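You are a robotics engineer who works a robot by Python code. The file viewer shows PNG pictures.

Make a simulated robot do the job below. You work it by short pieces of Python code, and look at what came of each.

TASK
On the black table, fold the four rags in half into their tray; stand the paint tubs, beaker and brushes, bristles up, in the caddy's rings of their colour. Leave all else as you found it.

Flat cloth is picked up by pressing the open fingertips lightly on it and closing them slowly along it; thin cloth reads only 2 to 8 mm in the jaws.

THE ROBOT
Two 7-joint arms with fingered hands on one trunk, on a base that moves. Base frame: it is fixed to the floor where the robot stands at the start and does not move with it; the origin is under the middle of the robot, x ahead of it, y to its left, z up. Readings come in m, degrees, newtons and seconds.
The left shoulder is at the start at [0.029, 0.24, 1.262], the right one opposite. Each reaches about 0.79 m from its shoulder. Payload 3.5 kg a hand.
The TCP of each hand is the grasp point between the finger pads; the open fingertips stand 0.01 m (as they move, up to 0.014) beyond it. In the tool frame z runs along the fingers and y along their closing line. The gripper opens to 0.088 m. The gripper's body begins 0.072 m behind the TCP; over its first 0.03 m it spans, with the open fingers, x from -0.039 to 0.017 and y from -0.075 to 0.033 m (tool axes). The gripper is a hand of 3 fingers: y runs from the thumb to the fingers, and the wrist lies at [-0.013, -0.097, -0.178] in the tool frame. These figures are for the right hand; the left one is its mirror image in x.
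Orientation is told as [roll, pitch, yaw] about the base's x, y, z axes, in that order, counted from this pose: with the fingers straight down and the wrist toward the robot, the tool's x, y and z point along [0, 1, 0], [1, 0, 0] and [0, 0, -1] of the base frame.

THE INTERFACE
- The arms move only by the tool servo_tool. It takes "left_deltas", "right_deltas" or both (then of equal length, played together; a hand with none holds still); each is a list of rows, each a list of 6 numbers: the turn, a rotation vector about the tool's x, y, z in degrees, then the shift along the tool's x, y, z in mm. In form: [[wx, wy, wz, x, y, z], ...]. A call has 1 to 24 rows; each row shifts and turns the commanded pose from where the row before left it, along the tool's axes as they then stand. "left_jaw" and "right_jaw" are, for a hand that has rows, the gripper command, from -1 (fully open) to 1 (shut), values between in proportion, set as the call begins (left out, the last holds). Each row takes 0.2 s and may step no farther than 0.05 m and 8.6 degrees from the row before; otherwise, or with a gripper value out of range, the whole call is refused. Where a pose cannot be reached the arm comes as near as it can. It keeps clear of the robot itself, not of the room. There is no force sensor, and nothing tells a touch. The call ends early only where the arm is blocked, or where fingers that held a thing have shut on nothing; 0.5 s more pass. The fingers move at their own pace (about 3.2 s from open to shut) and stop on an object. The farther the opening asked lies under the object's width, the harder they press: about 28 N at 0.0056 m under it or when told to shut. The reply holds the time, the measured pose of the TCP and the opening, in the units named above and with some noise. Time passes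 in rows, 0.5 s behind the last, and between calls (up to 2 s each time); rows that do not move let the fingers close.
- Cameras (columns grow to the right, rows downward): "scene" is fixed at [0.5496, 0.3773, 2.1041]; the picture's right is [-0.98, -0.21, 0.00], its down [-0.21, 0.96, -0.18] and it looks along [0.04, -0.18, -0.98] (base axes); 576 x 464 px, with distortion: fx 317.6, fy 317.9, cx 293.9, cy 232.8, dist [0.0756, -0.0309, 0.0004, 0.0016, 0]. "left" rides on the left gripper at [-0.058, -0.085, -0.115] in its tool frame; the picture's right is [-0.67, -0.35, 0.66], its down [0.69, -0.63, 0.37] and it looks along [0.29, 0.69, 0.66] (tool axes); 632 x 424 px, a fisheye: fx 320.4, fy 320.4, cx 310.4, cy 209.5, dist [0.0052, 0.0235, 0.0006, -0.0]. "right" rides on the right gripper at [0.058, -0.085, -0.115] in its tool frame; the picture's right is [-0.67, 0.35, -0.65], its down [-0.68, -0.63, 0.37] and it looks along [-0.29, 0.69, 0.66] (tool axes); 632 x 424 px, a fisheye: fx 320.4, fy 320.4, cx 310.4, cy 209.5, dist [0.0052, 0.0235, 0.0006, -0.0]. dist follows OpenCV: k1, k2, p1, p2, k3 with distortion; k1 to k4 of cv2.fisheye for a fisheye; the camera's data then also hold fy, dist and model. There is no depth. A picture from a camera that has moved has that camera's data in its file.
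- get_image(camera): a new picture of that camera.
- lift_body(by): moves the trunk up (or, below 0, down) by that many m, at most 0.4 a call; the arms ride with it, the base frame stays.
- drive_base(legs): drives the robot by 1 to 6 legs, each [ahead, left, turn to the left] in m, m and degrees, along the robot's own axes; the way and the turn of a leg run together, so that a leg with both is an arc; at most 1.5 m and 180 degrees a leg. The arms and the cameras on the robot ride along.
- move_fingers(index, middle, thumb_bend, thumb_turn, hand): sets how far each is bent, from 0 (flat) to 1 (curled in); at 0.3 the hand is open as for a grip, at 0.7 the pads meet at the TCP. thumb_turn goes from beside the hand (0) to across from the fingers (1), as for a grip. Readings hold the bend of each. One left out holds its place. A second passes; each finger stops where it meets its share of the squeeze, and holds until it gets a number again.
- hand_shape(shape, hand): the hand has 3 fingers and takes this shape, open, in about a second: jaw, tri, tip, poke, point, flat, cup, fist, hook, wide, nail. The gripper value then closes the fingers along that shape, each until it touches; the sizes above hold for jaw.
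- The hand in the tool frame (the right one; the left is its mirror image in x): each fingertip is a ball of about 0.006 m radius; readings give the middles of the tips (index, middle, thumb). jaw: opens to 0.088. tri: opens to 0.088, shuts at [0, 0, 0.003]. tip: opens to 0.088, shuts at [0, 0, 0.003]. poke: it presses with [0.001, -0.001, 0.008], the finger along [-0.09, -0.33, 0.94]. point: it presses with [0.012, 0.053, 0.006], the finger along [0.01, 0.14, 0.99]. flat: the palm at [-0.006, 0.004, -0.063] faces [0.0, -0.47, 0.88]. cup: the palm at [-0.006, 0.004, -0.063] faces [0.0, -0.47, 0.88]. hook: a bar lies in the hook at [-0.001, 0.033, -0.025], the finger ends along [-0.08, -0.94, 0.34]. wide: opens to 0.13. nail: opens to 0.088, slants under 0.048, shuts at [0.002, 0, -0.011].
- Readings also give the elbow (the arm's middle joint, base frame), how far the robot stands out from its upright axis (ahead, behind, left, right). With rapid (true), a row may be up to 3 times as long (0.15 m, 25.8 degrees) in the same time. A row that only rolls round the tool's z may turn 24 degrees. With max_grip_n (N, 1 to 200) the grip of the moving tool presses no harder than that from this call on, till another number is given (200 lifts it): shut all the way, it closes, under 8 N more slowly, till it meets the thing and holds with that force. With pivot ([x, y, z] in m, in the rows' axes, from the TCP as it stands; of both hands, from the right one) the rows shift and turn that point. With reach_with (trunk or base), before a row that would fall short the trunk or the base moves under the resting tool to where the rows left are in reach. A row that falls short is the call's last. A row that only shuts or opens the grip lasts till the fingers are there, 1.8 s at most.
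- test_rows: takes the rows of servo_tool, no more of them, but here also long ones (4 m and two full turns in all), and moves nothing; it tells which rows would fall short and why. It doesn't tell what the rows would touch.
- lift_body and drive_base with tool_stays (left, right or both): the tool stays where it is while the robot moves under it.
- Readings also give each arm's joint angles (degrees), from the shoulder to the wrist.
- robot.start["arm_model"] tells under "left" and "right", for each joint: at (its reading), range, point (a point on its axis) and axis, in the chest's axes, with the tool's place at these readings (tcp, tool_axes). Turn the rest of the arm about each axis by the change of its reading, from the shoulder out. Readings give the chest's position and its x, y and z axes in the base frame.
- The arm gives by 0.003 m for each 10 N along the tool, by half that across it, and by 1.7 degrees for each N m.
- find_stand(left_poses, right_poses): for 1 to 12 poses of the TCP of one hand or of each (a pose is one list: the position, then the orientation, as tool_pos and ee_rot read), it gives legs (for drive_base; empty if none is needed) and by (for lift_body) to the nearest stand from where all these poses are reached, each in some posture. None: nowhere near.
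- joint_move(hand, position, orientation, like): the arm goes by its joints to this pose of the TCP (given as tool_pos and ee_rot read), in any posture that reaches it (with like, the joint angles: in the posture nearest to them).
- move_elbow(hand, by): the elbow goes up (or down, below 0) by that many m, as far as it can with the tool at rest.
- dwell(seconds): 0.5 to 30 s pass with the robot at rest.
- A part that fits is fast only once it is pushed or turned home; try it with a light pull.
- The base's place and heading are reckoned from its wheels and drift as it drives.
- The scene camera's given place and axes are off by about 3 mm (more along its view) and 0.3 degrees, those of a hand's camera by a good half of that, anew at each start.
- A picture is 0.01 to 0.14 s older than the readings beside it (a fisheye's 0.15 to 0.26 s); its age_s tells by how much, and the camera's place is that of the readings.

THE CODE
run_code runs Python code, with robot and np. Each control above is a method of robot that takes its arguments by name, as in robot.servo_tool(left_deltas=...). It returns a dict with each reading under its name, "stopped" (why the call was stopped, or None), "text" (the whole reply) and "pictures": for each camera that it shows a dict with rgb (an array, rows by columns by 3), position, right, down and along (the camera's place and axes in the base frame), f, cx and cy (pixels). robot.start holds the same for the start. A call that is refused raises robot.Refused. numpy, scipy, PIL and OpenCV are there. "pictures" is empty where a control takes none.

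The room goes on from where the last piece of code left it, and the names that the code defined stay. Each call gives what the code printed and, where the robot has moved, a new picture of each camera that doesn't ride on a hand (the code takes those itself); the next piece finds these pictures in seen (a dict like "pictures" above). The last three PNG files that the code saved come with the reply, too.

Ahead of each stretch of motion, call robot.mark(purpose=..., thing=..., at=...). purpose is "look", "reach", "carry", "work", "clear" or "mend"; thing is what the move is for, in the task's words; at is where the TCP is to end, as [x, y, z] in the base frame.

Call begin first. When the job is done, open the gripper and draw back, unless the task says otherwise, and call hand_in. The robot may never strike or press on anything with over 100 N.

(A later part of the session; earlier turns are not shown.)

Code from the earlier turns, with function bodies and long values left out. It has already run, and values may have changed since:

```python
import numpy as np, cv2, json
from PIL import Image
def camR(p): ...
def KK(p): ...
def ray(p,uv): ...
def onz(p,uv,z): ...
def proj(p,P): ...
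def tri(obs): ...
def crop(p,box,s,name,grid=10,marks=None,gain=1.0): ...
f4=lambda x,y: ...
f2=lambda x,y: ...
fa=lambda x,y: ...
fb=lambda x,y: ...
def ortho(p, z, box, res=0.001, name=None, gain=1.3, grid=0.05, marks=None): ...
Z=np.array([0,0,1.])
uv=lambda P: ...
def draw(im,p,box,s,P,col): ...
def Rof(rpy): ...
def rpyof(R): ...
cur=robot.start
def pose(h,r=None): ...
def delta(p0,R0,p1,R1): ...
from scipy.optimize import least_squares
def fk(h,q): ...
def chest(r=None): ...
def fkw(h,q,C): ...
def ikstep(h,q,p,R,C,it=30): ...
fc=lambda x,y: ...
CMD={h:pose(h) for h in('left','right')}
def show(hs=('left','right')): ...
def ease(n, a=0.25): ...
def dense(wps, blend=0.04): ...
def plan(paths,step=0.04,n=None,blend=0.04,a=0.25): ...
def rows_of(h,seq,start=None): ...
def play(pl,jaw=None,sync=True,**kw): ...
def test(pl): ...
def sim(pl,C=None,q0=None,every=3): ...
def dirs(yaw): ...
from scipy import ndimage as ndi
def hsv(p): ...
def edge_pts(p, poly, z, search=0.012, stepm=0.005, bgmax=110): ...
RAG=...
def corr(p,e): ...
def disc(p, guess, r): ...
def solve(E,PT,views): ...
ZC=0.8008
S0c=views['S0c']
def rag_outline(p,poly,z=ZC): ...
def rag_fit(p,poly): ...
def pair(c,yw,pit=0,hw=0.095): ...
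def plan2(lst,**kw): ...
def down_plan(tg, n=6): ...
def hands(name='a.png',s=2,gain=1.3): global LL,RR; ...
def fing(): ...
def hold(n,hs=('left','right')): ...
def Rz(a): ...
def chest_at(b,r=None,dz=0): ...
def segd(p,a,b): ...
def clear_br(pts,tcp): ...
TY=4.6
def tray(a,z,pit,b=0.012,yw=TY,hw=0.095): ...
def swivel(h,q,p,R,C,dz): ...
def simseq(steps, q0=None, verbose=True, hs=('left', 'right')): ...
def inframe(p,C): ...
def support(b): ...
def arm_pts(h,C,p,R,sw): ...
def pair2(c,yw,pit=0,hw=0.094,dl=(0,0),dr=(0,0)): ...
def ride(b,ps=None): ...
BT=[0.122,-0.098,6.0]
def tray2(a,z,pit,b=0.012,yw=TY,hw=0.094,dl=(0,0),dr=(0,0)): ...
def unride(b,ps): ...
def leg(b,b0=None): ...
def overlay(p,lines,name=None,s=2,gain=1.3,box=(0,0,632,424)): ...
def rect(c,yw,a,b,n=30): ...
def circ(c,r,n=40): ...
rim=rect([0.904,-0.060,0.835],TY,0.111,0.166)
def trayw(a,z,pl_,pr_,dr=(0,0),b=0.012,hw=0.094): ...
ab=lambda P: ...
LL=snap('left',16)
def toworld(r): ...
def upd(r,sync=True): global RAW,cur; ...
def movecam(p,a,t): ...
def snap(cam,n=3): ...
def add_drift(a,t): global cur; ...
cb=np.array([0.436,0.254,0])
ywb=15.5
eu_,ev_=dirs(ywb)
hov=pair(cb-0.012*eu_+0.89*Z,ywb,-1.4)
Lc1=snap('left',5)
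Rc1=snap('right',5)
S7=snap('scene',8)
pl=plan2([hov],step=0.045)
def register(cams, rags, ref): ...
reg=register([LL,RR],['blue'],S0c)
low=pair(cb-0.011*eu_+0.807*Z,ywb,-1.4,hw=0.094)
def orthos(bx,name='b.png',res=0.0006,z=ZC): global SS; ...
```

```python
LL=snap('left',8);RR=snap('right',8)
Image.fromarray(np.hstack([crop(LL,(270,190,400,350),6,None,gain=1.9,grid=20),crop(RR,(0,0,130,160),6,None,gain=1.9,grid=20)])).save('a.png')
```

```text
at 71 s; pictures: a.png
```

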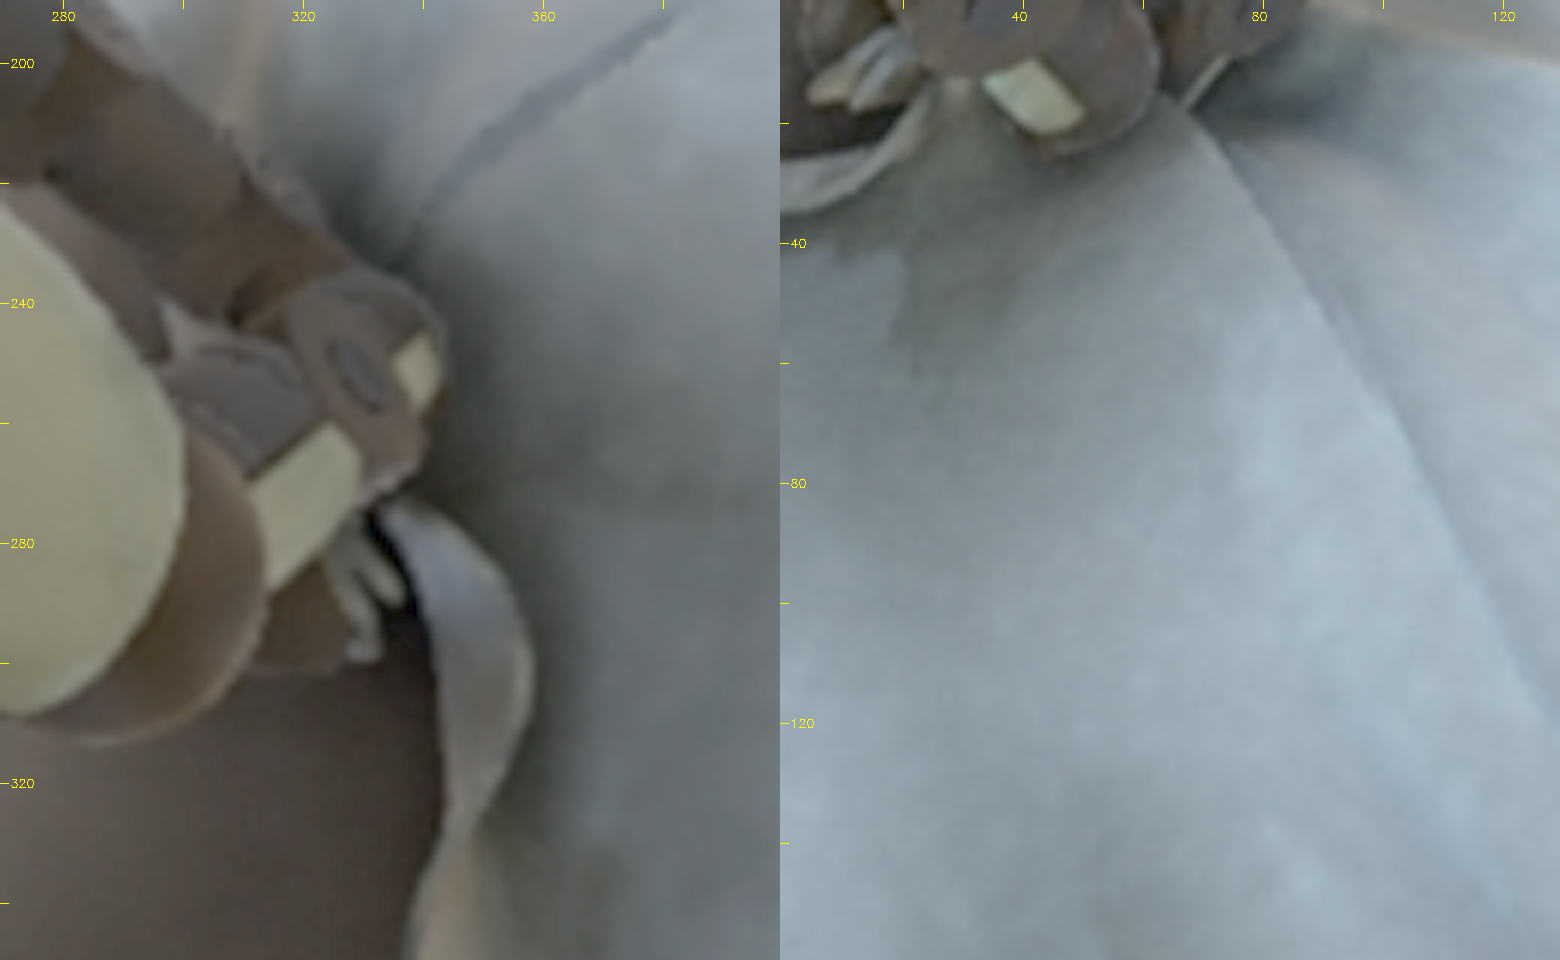

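```python
robot.mark(purpose='work',thing='blue rag',at=[0.69,0.29,0.985])
w1=pair2(cb-0.008*eu_+0.85*Z,ywb,-3,hw=0.094,dl=(-0.006,0),dr=(0.008,0))
r=play(plan2([w1],step=0.012));fing();hands()
```

```text
left meas-cmd mm [-1.1888  0.6601  0.8   ] deg [-0.1  0.2 -0.1]
right meas-cmd mm [-0.2204  0.6813  0.6   ] deg [ 0.  -0.1  0.2]
L [[-0.003, 0.0145, 0.0045], [0.0082, -0.0098, -0.0032], [-0.0073, 0.0072, -0.0039]] [0.62, 0.76, 0.78, 1.0] 0.0009 
R [[0.0038, -0.008, -0.0013], [-0.0091, -0.0057, 0.0005], [-0.0009, -0.019, 0.0032]] [0.74, 0.74, 0.6, 1.0] 0.0
at 73 s; pictures: scene, a.png
```

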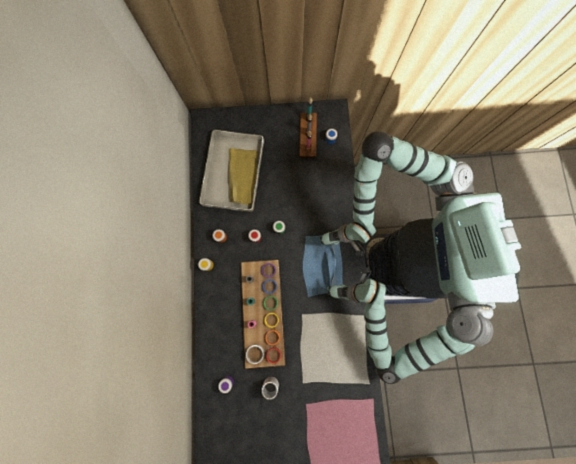

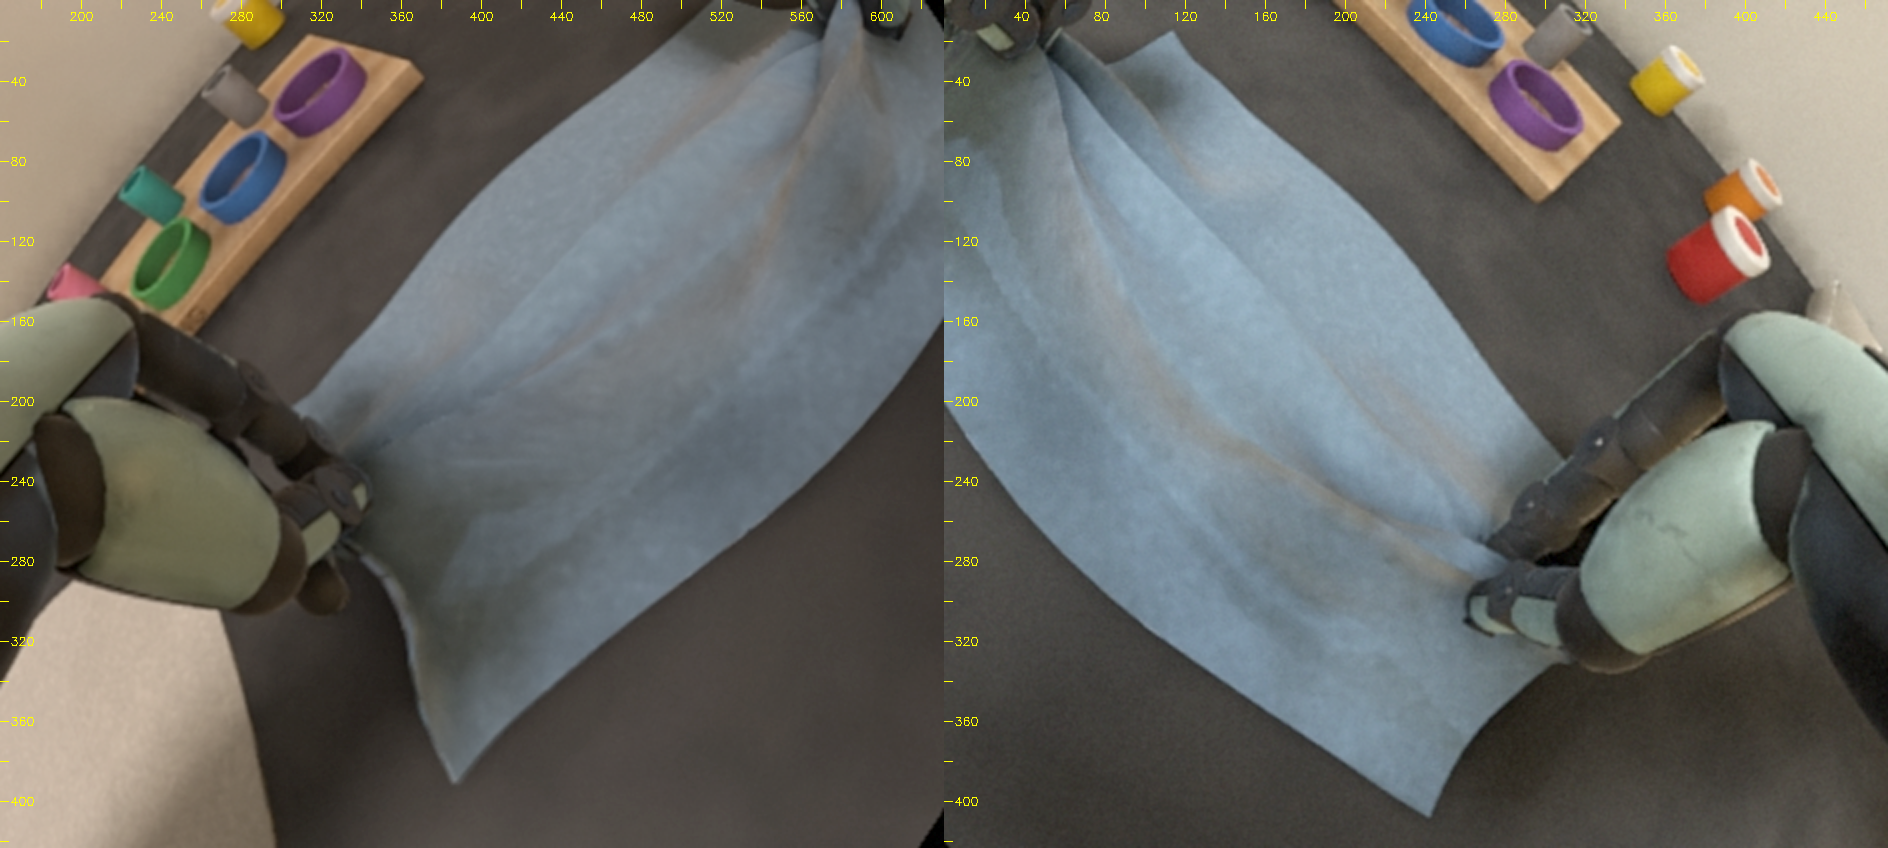

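```python
DLb=(-0.008,0.0);DRb=(0.012,-0.002);HWb=0.097
def trw(a,z,pl_,pr_,dl,dr,hw,b=0.008):
    d=tray2(a,z,pl_,b=b,dl=dl,dr=dr,hw=hw);d['right']=(d['right'][0],Rof([0,pr_,TY]));return d
car=trw(-0.11,0.187,-3,-3,DLb,DRb,HWb)
pre=unride(BT,car)
w2=pair2(cb+0.03*eu_+0.955*Z,14.5,-6,hw=0.097,dl=DLb,dr=DRb)
b=cur['robot x, y, heading']
simseq([('w2',b,w2),('pre',b,pre),('drive',BT,car)])
pl=plan2([w2,pre],step=0.03,blend=0.05);test(pl)
r=play(pl);show();fing();hands()
SS=snap('scene',8);crop(SS,(230,200,370,330),7,'b.png',gain=1.4)
```

```text
w2 l elb [0.209 0.567 0.987] wr [0.318 0.337 1.122] q [  71.   46.  -36.  125.   93. -138.  119.] brush 0.554 err 0.000 minz 0.925 minv 0.481
w2 r elb [ 0.362 -0.111  1.273] wr [0.393 0.13  1.12 ] q [ 140.   51. -119.  118.   83.  -65.  124.] brush 0.315 err 0.000 minz 1.227 minv -0.212
pre l elb [0.28  0.474 1.021] wr [0.482 0.328 1.162] q [  86.   28.  -33.   80.   74. -118.   84.] brush 0.515 err 0.000 minz 0.986 minv 0.373
pre r elb [ 0.388 -0.105  1.231] wr [0.553 0.119 1.161] q [ 130.   50. -115.   81.  103.  -56.   80.] brush 0.304 err 0.000 minz 1.231 minv -0.222
drive l elb [0.494 0.215 1.021] wr [0.671 0.039 1.162] q [  86.   28.  -33.   80.   74. -118.   84.] brush 0.251 err 0.000 minz 1.020 minv 0.063
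drive r elb [ 0.511 -0.374  1.231] wr [ 0.709 -0.178  1.161] q [ 130.   50. -115.   81.  103.  -56.   80.] brush 0.142 err 0.000 minz 1.231 minv -0.506
every row is in reach
left fingertips at the last pose, as now bent (base frame): [[0.607, 0.338, 0.988], [0.58, 0.345, 0.993], [0.6, 0.333, 0.994]]
right fingertips at the last pose, as now bent (base frame): [[0.647, 0.158, 0.988], [0.652, 0.145, 0.987], [0.638, 0.15, 0.984]]
left meas-cmd mm [-0.3098 -0.0352  0.7   ] deg [ 0.  -0.   0.1]
right meas-cmd mm [ 0.1618 -0.0323  0.1   ] deg [ 0.1 -0.1 -0.1]
left [0.5879, 0.3405, 0.9907] [0.0, -3.0, 13.66] gap 0.0002 elb [0.276, 0.476, 1.026] q [86.4, 29.0, -33.8, 80.7, 74.9, -117.6, 85.2]
right [0.6533, 0.1566, 0.9881] [0.1, -3.1, 13.46] gap 0.0 elb [0.385, -0.11, 1.232] q [129.5, 49.8, -114.1, 81.4, 102.5, -57.3, 80.6]
t 75.9 base [-0.039, 0.1068, np.float64(14.96)] chest [0.0052, 0.1191, 1.0733] pitch 13.8 [-0.155, 0.299] [0.71, 0.26, 0.35, 0.4]
L [[-0.0057, 0.0151, 0.0048], [0.0082, -0.0098, -0.0032], [-0.0082, 0.0075, -0.0033]] [0.61, 0.76, 0.79, 0.99] 0.0002 
R [[0.0038, -0.008, -0.0013], [-0.0091, -0.0057, 0.0005], [-0.0009, -0.019, 0.0032]] [0.74, 0.74, 0.6, 1.0] 0.0
at 78 s; pictures: scene, a.png, b.png
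```

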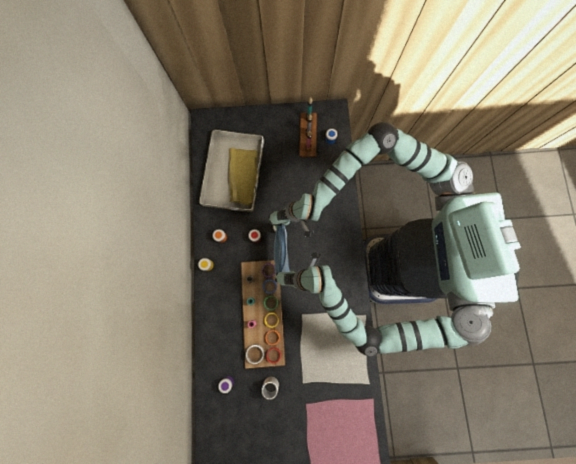

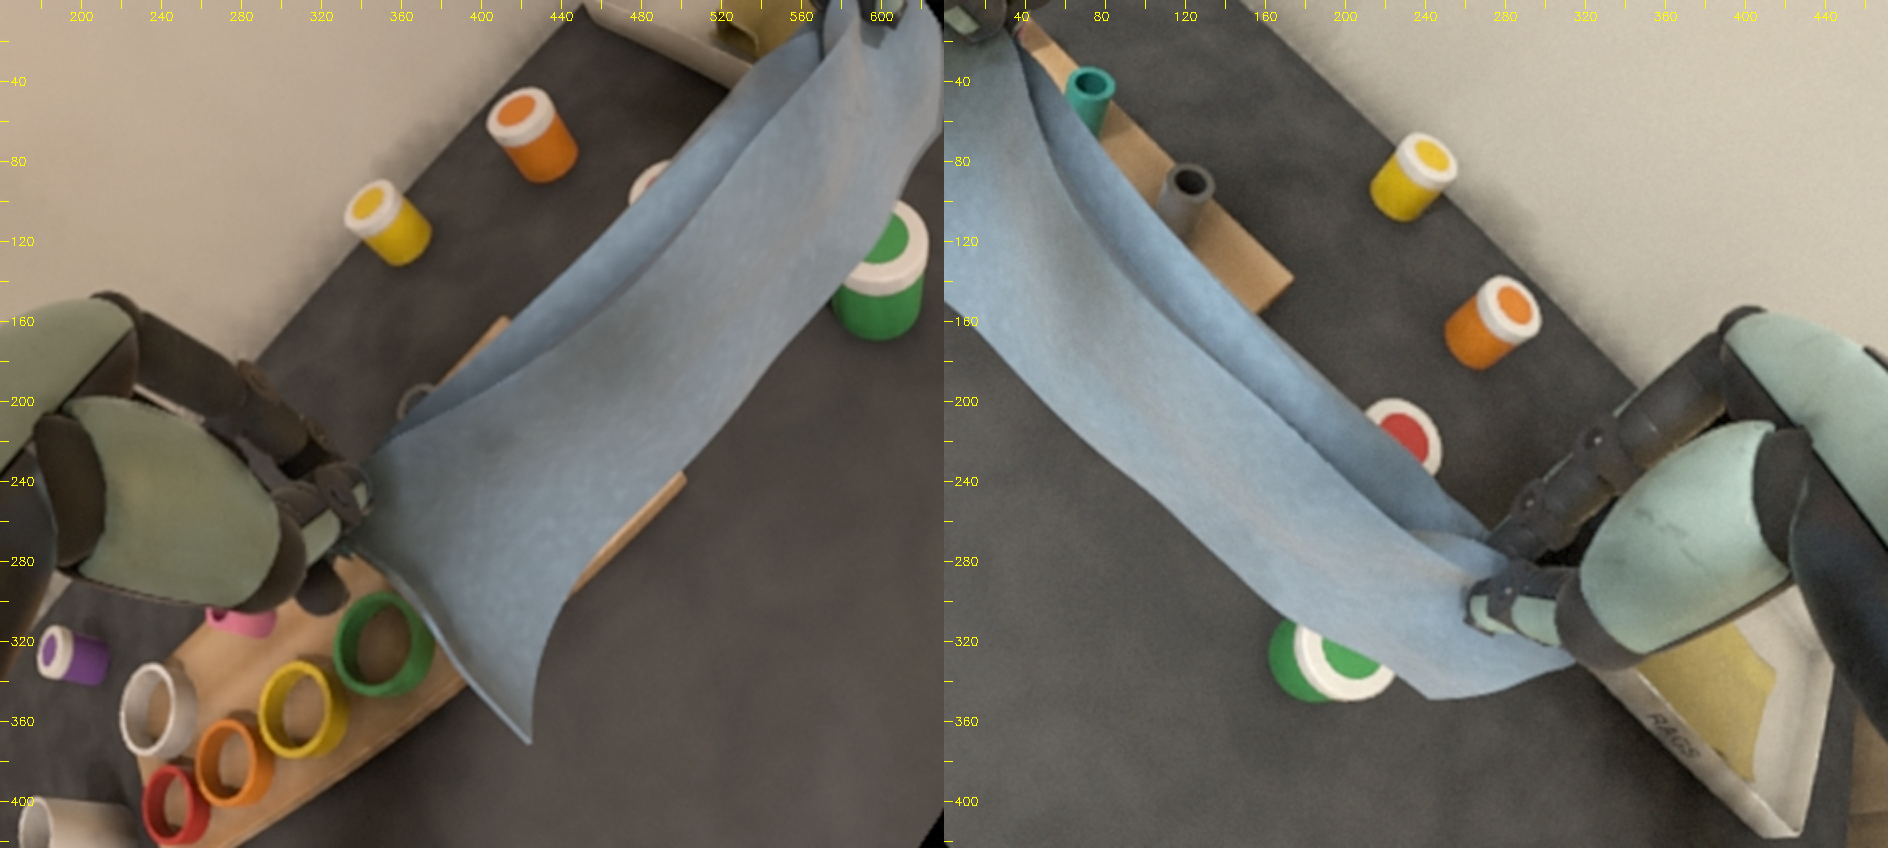

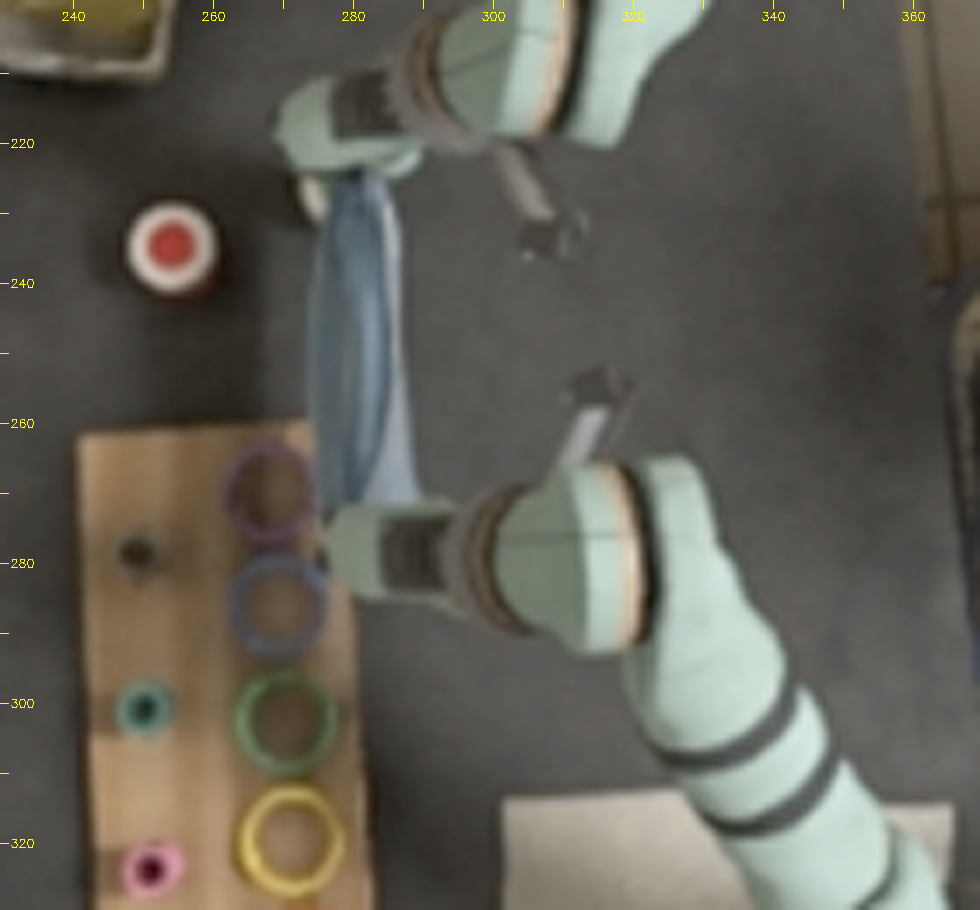

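```python
robot.mark(purpose='carry',thing='blue rag',at=[0.91,-0.05,0.84])
BT=[0.121,-0.100,6.0]
r=upd(robot.drive_base(legs=[leg(BT)]),sync=True);show();print(support(cur['robot x, y, heading']));hands()
Image.fromarray(np.hstack([overlay(LL,[rim,circ([0.887,0.2235,0.851],0.022),circ([0.7473,0.1936,0.851],0.022)],box=(160,0,632,424)),overlay(RR,[rim],box=(0,0,472,424))])).save('a.png')
```

```text
left [0.7748, 0.0305, 0.9906] [0.0, -3.1, 4.66] gap 0.0001 elb [0.488, 0.214, 1.026] q [86.3, 29.0, -33.8, 80.9, 74.8, -117.6, 85.2]
right [0.8107, -0.1608, 0.9877] [0.1, -3.2, 4.36] gap 0.0 elb [0.504, -0.381, 1.232] q [129.5, 49.7, -114.2, 81.4, 102.3, -57.2, 80.7]
t 80.2 base [0.1192, -0.1028, np.float64(5.66)] chest [0.1646, -0.0968, 1.0733] pitch 13.8 [-0.156, 0.299] [0.72, 0.26, 0.35, 0.39]
0.30308901390317894
at 81 s; pictures: scene, a.png
```

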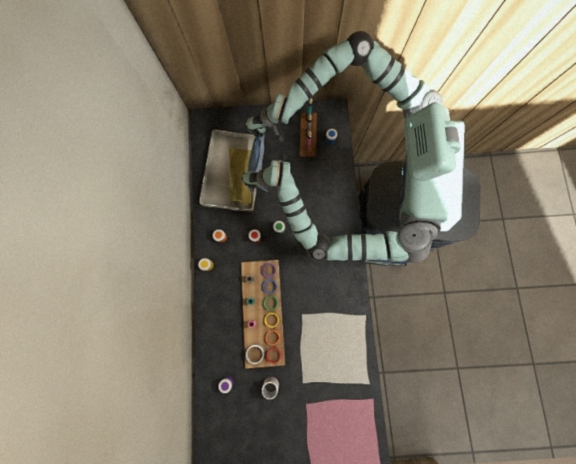

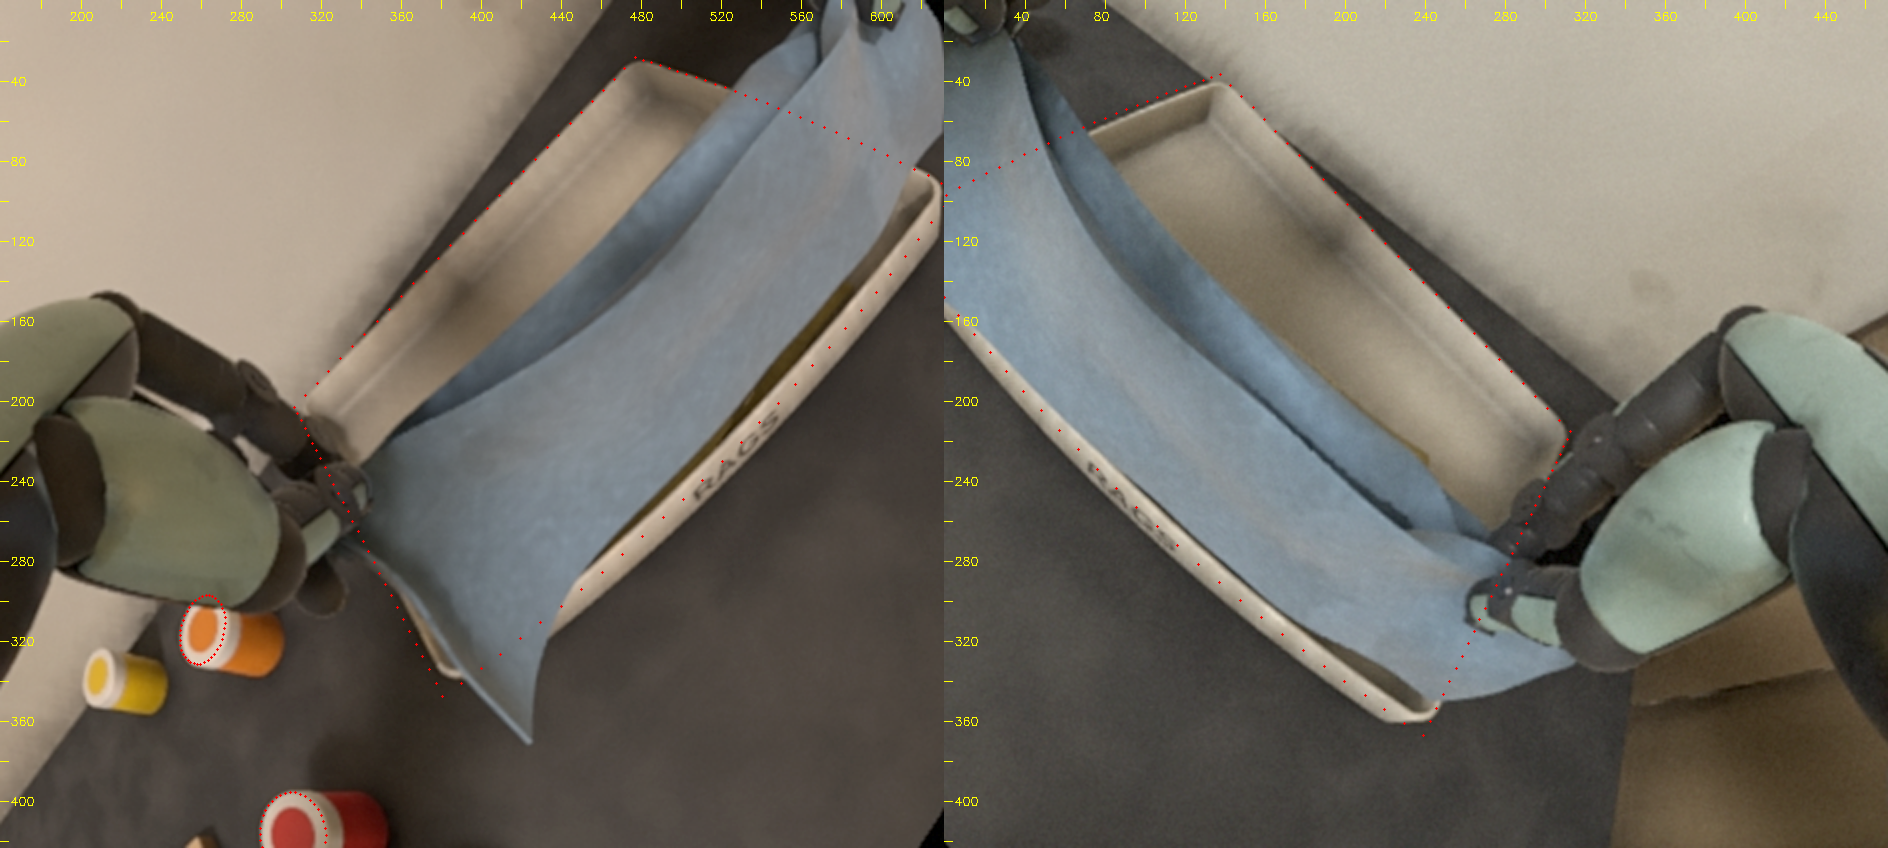

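```python
b=cur['robot x, y, heading']
A1=trw(-0.098,0.128,8,8,DLb,DRb,HWb);A2=trw(-0.08,0.106,6,6,DLb,DRb,HWb);A3=trw(-0.025,0.074,-6,-3,DLb,(0.010,-0.002),HWb);A4=trw(0.012,0.04,-20,-15,DLb,(0.006,-0.004),HWb)
simseq([('A1',b,A1),('A3',b,A3),('A4',b,A4)])
test(plan2([A1,A2,A3,A4],step=0.02))
r=play(plan2([A1,A2,A3],step=0.018,blend=0.01));hands()
def trayview(name='b.png'):
    global SS
    SS=snap('scene',10);crop(SS,(185,115,285,225),9,name,gain=1.4,grid=10)
trayview()
```

```text
A1 l elb [0.495 0.193 1.018] wr [0.718 0.043 1.121] q [  87.   25.  -35.   65.   76. -112.   76.] brush 0.246 err 0.000 minz 1.018 minv 0.041
A1 r elb [ 0.536 -0.348  1.18 ] wr [ 0.756 -0.174  1.119] q [ 119.   42. -110.   64.  117.  -62.   66.] brush 0.138 err 0.000 minz 1.180 minv -0.509
A3 l elb [0.494 0.176 1.004] wr [0.747 0.045 1.044] q [ 85.  21. -41.  51.  53. -79.  62.] brush 0.235 err 0.000 minz 1.004 minv 0.025
A3 r elb [ 0.55  -0.31   1.117] wr [ 0.792 -0.171  1.048] q [ 110.   32. -110.   46.  105.  -47.   60.] brush 0.082 err 0.000 minz 1.117 minv -0.486
A4 l elb [0.489 0.171 0.983] wr [0.747 0.045 0.977] q [ 82.  20. -48.  46.  34. -56.  66.] brush 0.225 err 0.000 minz 0.983 minv 0.021
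A4 r elb [ 0.551 -0.293  1.086] wr [ 0.791 -0.171  0.986] q [ 106.   26. -119.   41.   85.  -31.   75.] brush 0.041 err 0.000 minz 1.086 minv -0.455
every row is in reach
left fingertips at the last pose, as now bent (base frame): [[0.918, 0.039, 0.845], [0.891, 0.05, 0.843], [0.908, 0.035, 0.849]]
right fingertips at the last pose, as now bent (base frame): [[0.924, -0.147, 0.837], [0.926, -0.16, 0.837], [0.913, -0.153, 0.831]]
left meas-cmd mm [ 0.6146  0.4848 -0.1   ] deg [-0.1 -0.1  0.1]
right meas-cmd mm [-0.186  -0.2837  0.7   ] deg [-0.1  0.1  0.2]
at 85 s; pictures: scene, a.png, b.png
```

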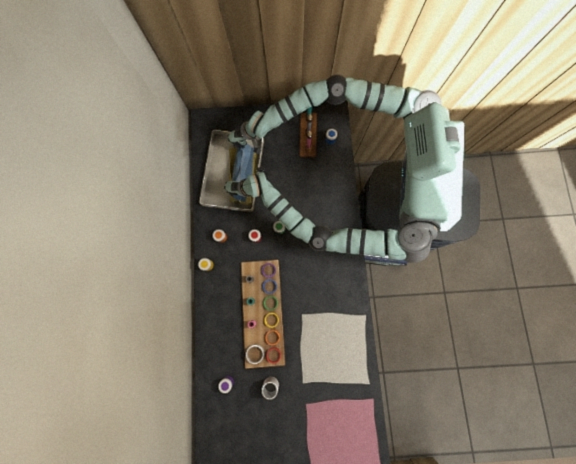

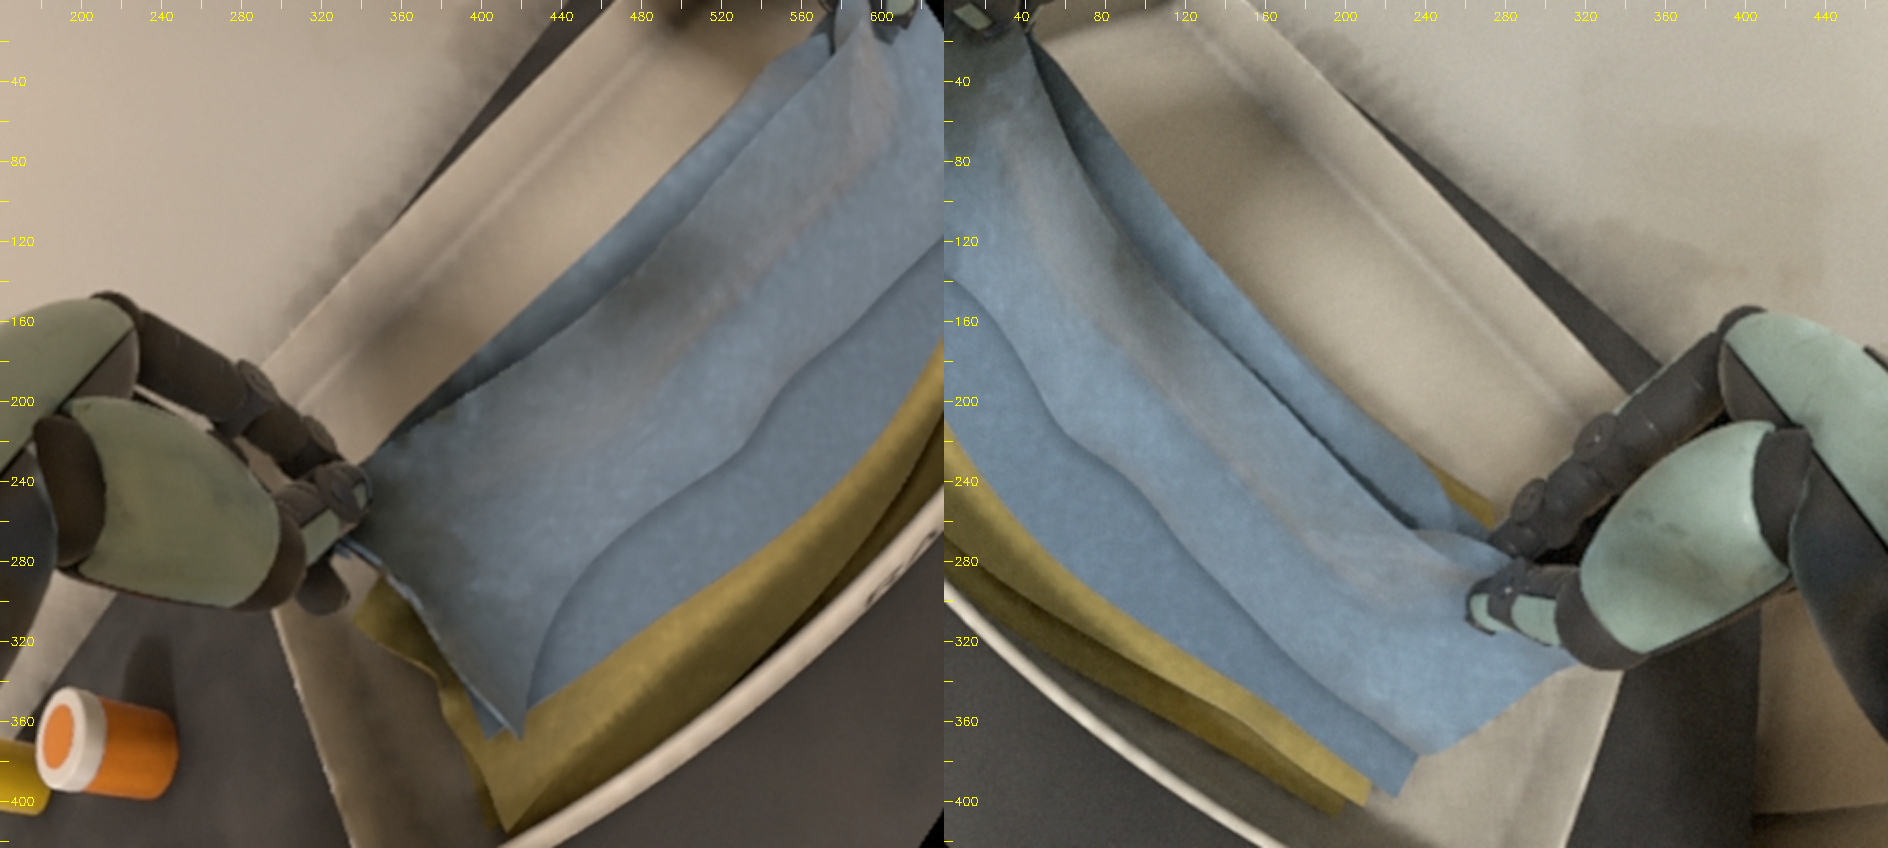

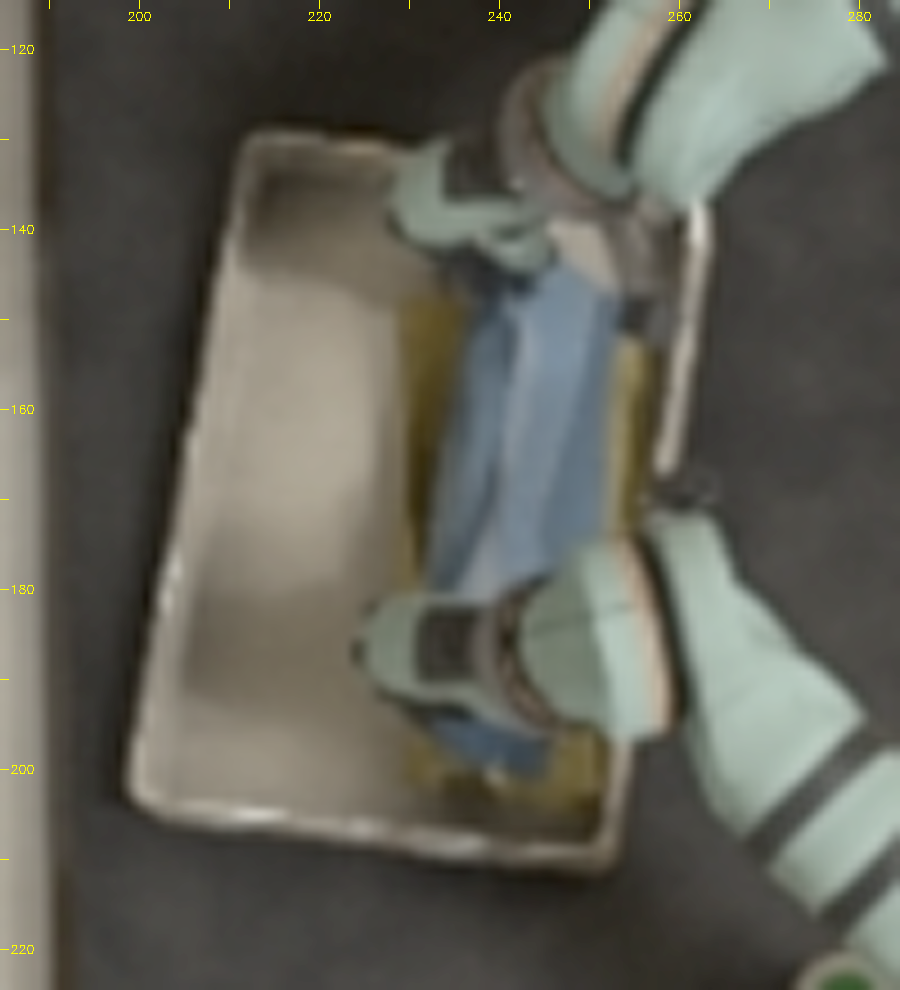

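```python
A4=trw(0.008,0.036,-18,-13,DLb,(0.006,-0.006),HWb)
r=play(plan2([A4],step=0.014));hands();trayview()
```

```text
left meas-cmd mm [0.5209 0.8382 0.1   ] deg [0.3 0.1 0.3]
right meas-cmd mm [ 0.1074  0.1905 -0.1   ] deg [0.1 0.3 0.2]
at 92 s; pictures: scene, a.png, b.png
```

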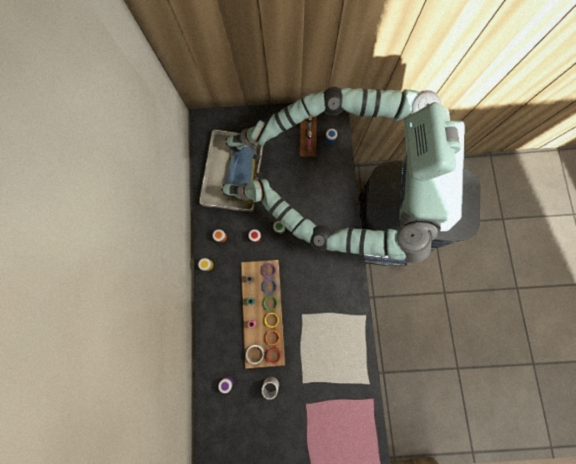

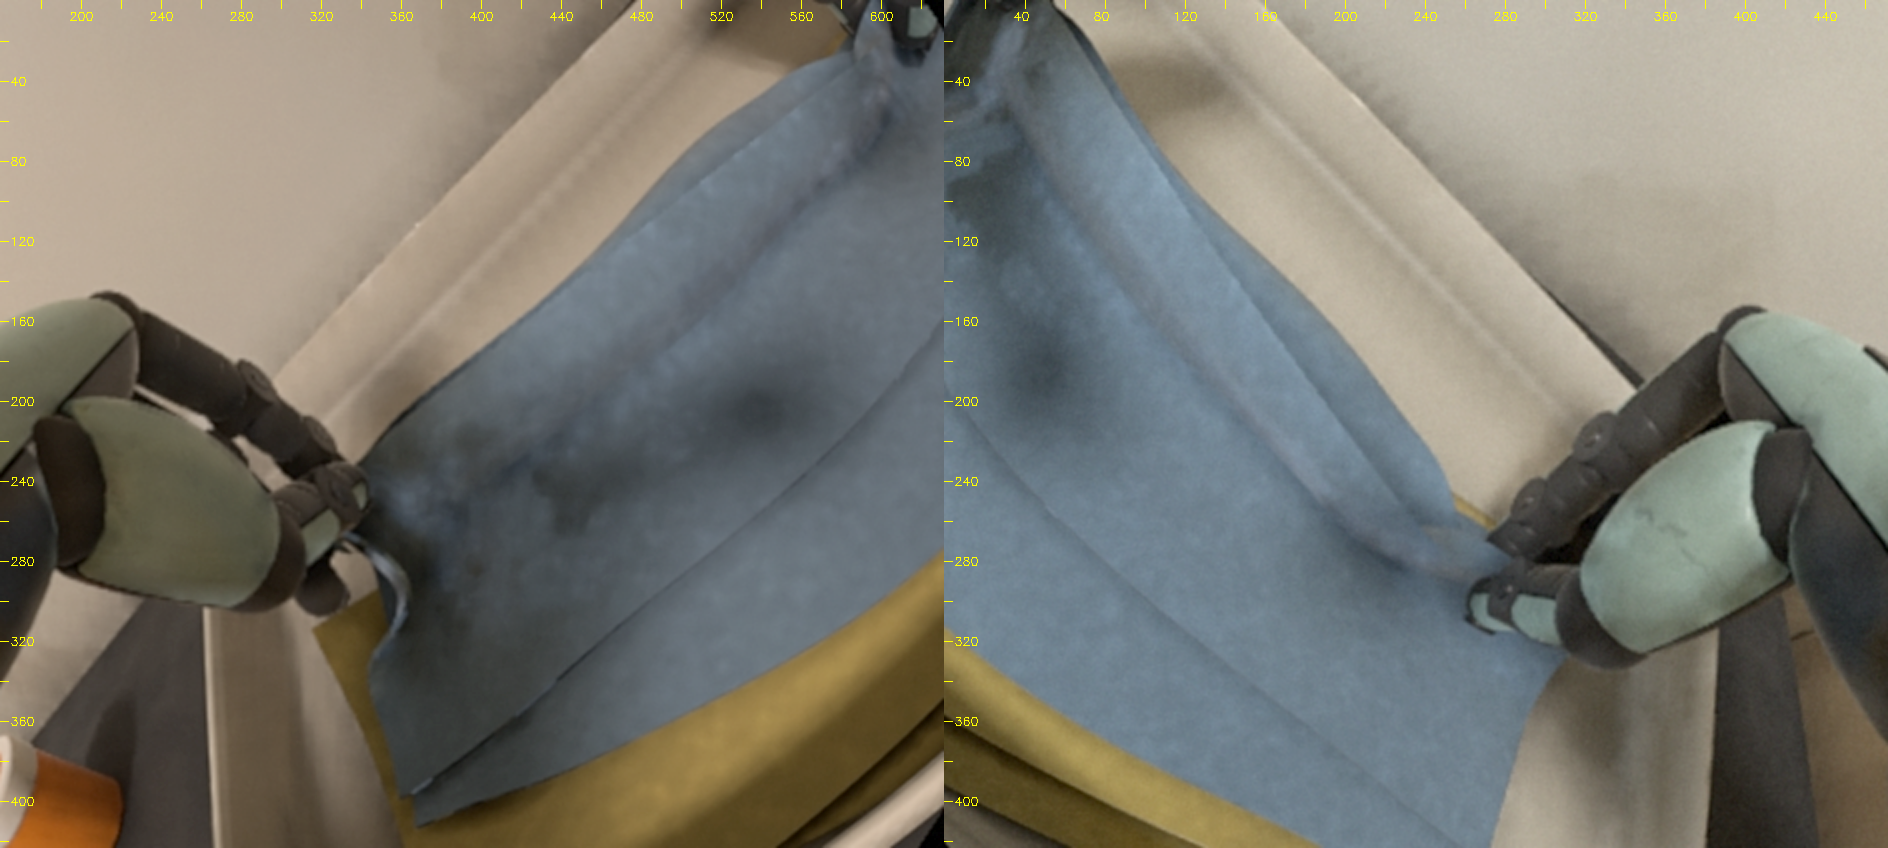

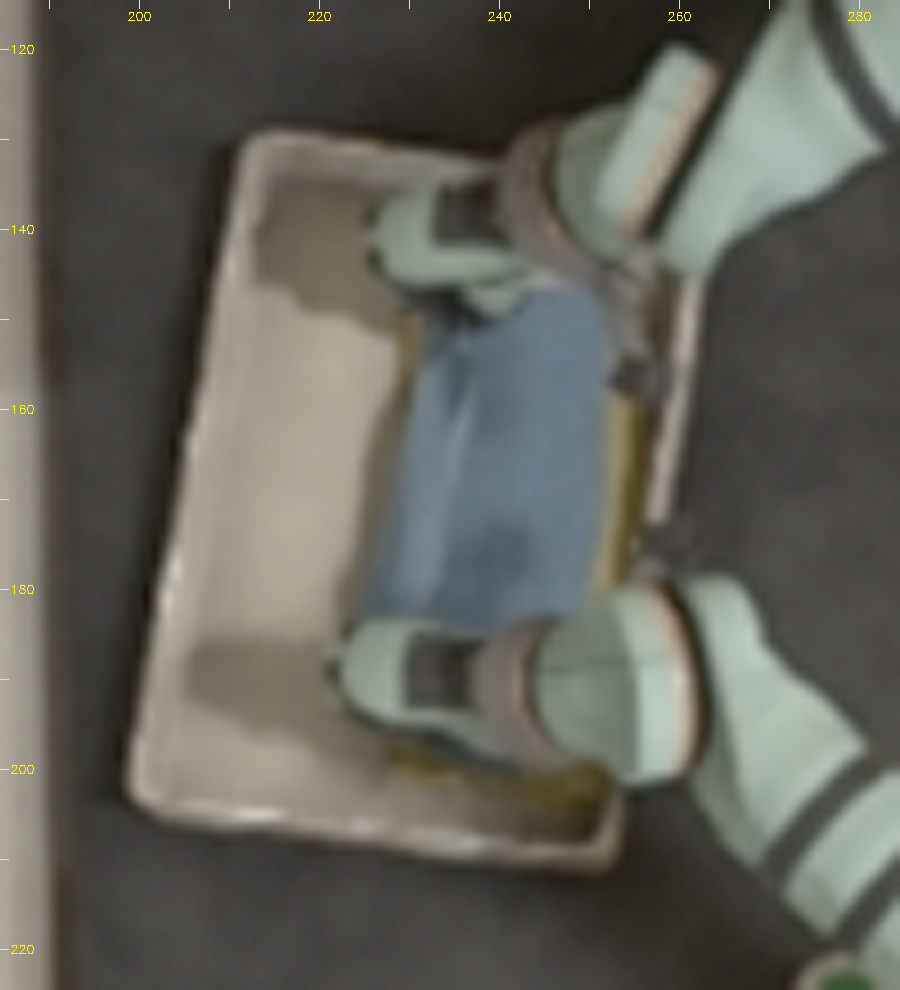

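```python
robot.mark(purpose='clear',thing='blue rag',at=[0.87,-0.05,0.98])
def release(B1,B2,B3,n=6):
    pre=[{h:dense([CMD[h],B1[h]])[0](t) for h in B1} for t in np.linspace(0,1,n+1)[1:]**1.3]
    sv=dict(CMD);CMD.update(B1);pl=plan2([B2,B3],step=0.035,blend=0.02);CMD.update(sv)
    return {h:[p[h] for p in pre]+pl[h] for h in pl}
B1=trw(0.026,0.042,-31,-24,DLb,(0.004,-0.002),HWb);B2=trw(0.024,0.085,-32,-24,DLb,(0.004,0),HWb);B3=tray2(-0.05,0.175,-18,hw=0.095,b=0.008)
simseq([('B1',b,B1),('B2',b,B2),('B3',b,B3)])
pl=release(B1,B2,B3);test(pl)
```

```text
B1 l elb [0.483 0.174 0.967] wr [0.738 0.045 0.948] q [ 79.  19. -49.  47.  15. -48.  77.] brush 0.221 err 0.000 minz 0.967 minv 0.022
B1 r elb [ 0.551 -0.294  1.086] wr [ 0.782 -0.172  0.966] q [ 106.   26. -124.   45.   58.  -28.  103.] brush 0.032 err 0.000 minz 1.084 minv -0.442
B2 l elb [0.485 0.187 0.979] wr [0.735 0.044 0.987] q [ 81.  22. -47.  54.  19. -54.  75.] brush 0.219 err 0.000 minz 0.969 minv 0.028
B2 r elb [ 0.549 -0.304  1.122] wr [ 0.78  -0.172  1.011] q [ 112.   30. -124.   50.   63.  -30.  100.] brush 0.036 err 0.000 minz 1.091 minv -0.450
B3 l elb [0.491 0.208 1.011] wr [0.698 0.039 1.117] q [ 85.  27. -37.  72.  50. -90.  72.] brush 0.218 err 0.000 minz 0.981 minv 0.044
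B3 r elb [ 0.517 -0.351  1.227] wr [ 0.716 -0.175  1.117] q [ 130.   44. -124.   79.   77.  -42.   99.] brush 0.076 err 0.000 minz 1.138 minv -0.486
every row is in reach
left fingertips at the last pose, as now bent (base frame): [[0.864, 0.033, 0.979], [0.837, 0.044, 0.978], [0.855, 0.029, 0.984]]
right fingertips at the last pose, as now bent (base frame): [[0.856, -0.15, 0.976], [0.858, -0.163, 0.976], [0.847, -0.155, 0.97]]
at 92 s; pictures: scene
```

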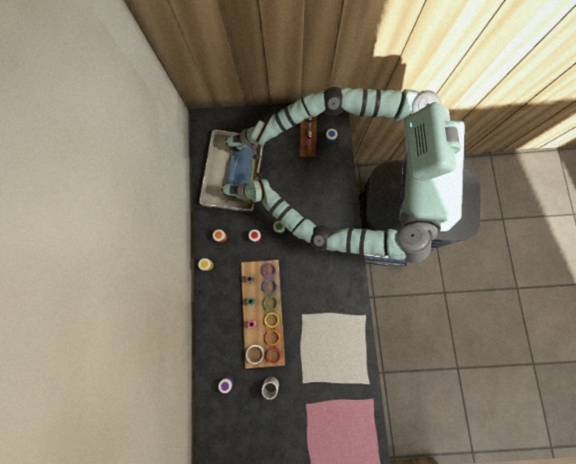

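```python
r=play(pl,jaw=-1.0);show();hands();trayview()
```

```text
left meas-cmd mm [-0.0006  0.9417  0.    ] deg [ 0.1 -0.2 -0.1]
right meas-cmd mm [-0.4384  0.6297  0.2   ] deg [ 0.1 -0.2  0.2]
left [0.8459, 0.0396, 0.978] [0.1, -18.2, 4.46] gap 0.0827 elb [0.486, 0.209, 1.014] q [84.3, 27.5, -36.8, 72.8, 49.6, -89.8, 71.9]
right [0.8607, -0.1501, 0.9782] [0.1, -18.2, 4.76] gap 0.087 elb [0.513, -0.359, 1.223] q [128.1, 44.8, -121.0, 79.1, 75.7, -44.7, 98.3]
t 95.2 base [0.1192, -0.1027, np.float64(5.66)] chest [0.1643, -0.0966, 1.0747] pitch 13.7 [-0.156, 0.299] [0.8, 0.26, 0.35, 0.37]
at 95 s; pictures: scene, a.png, b.png
```

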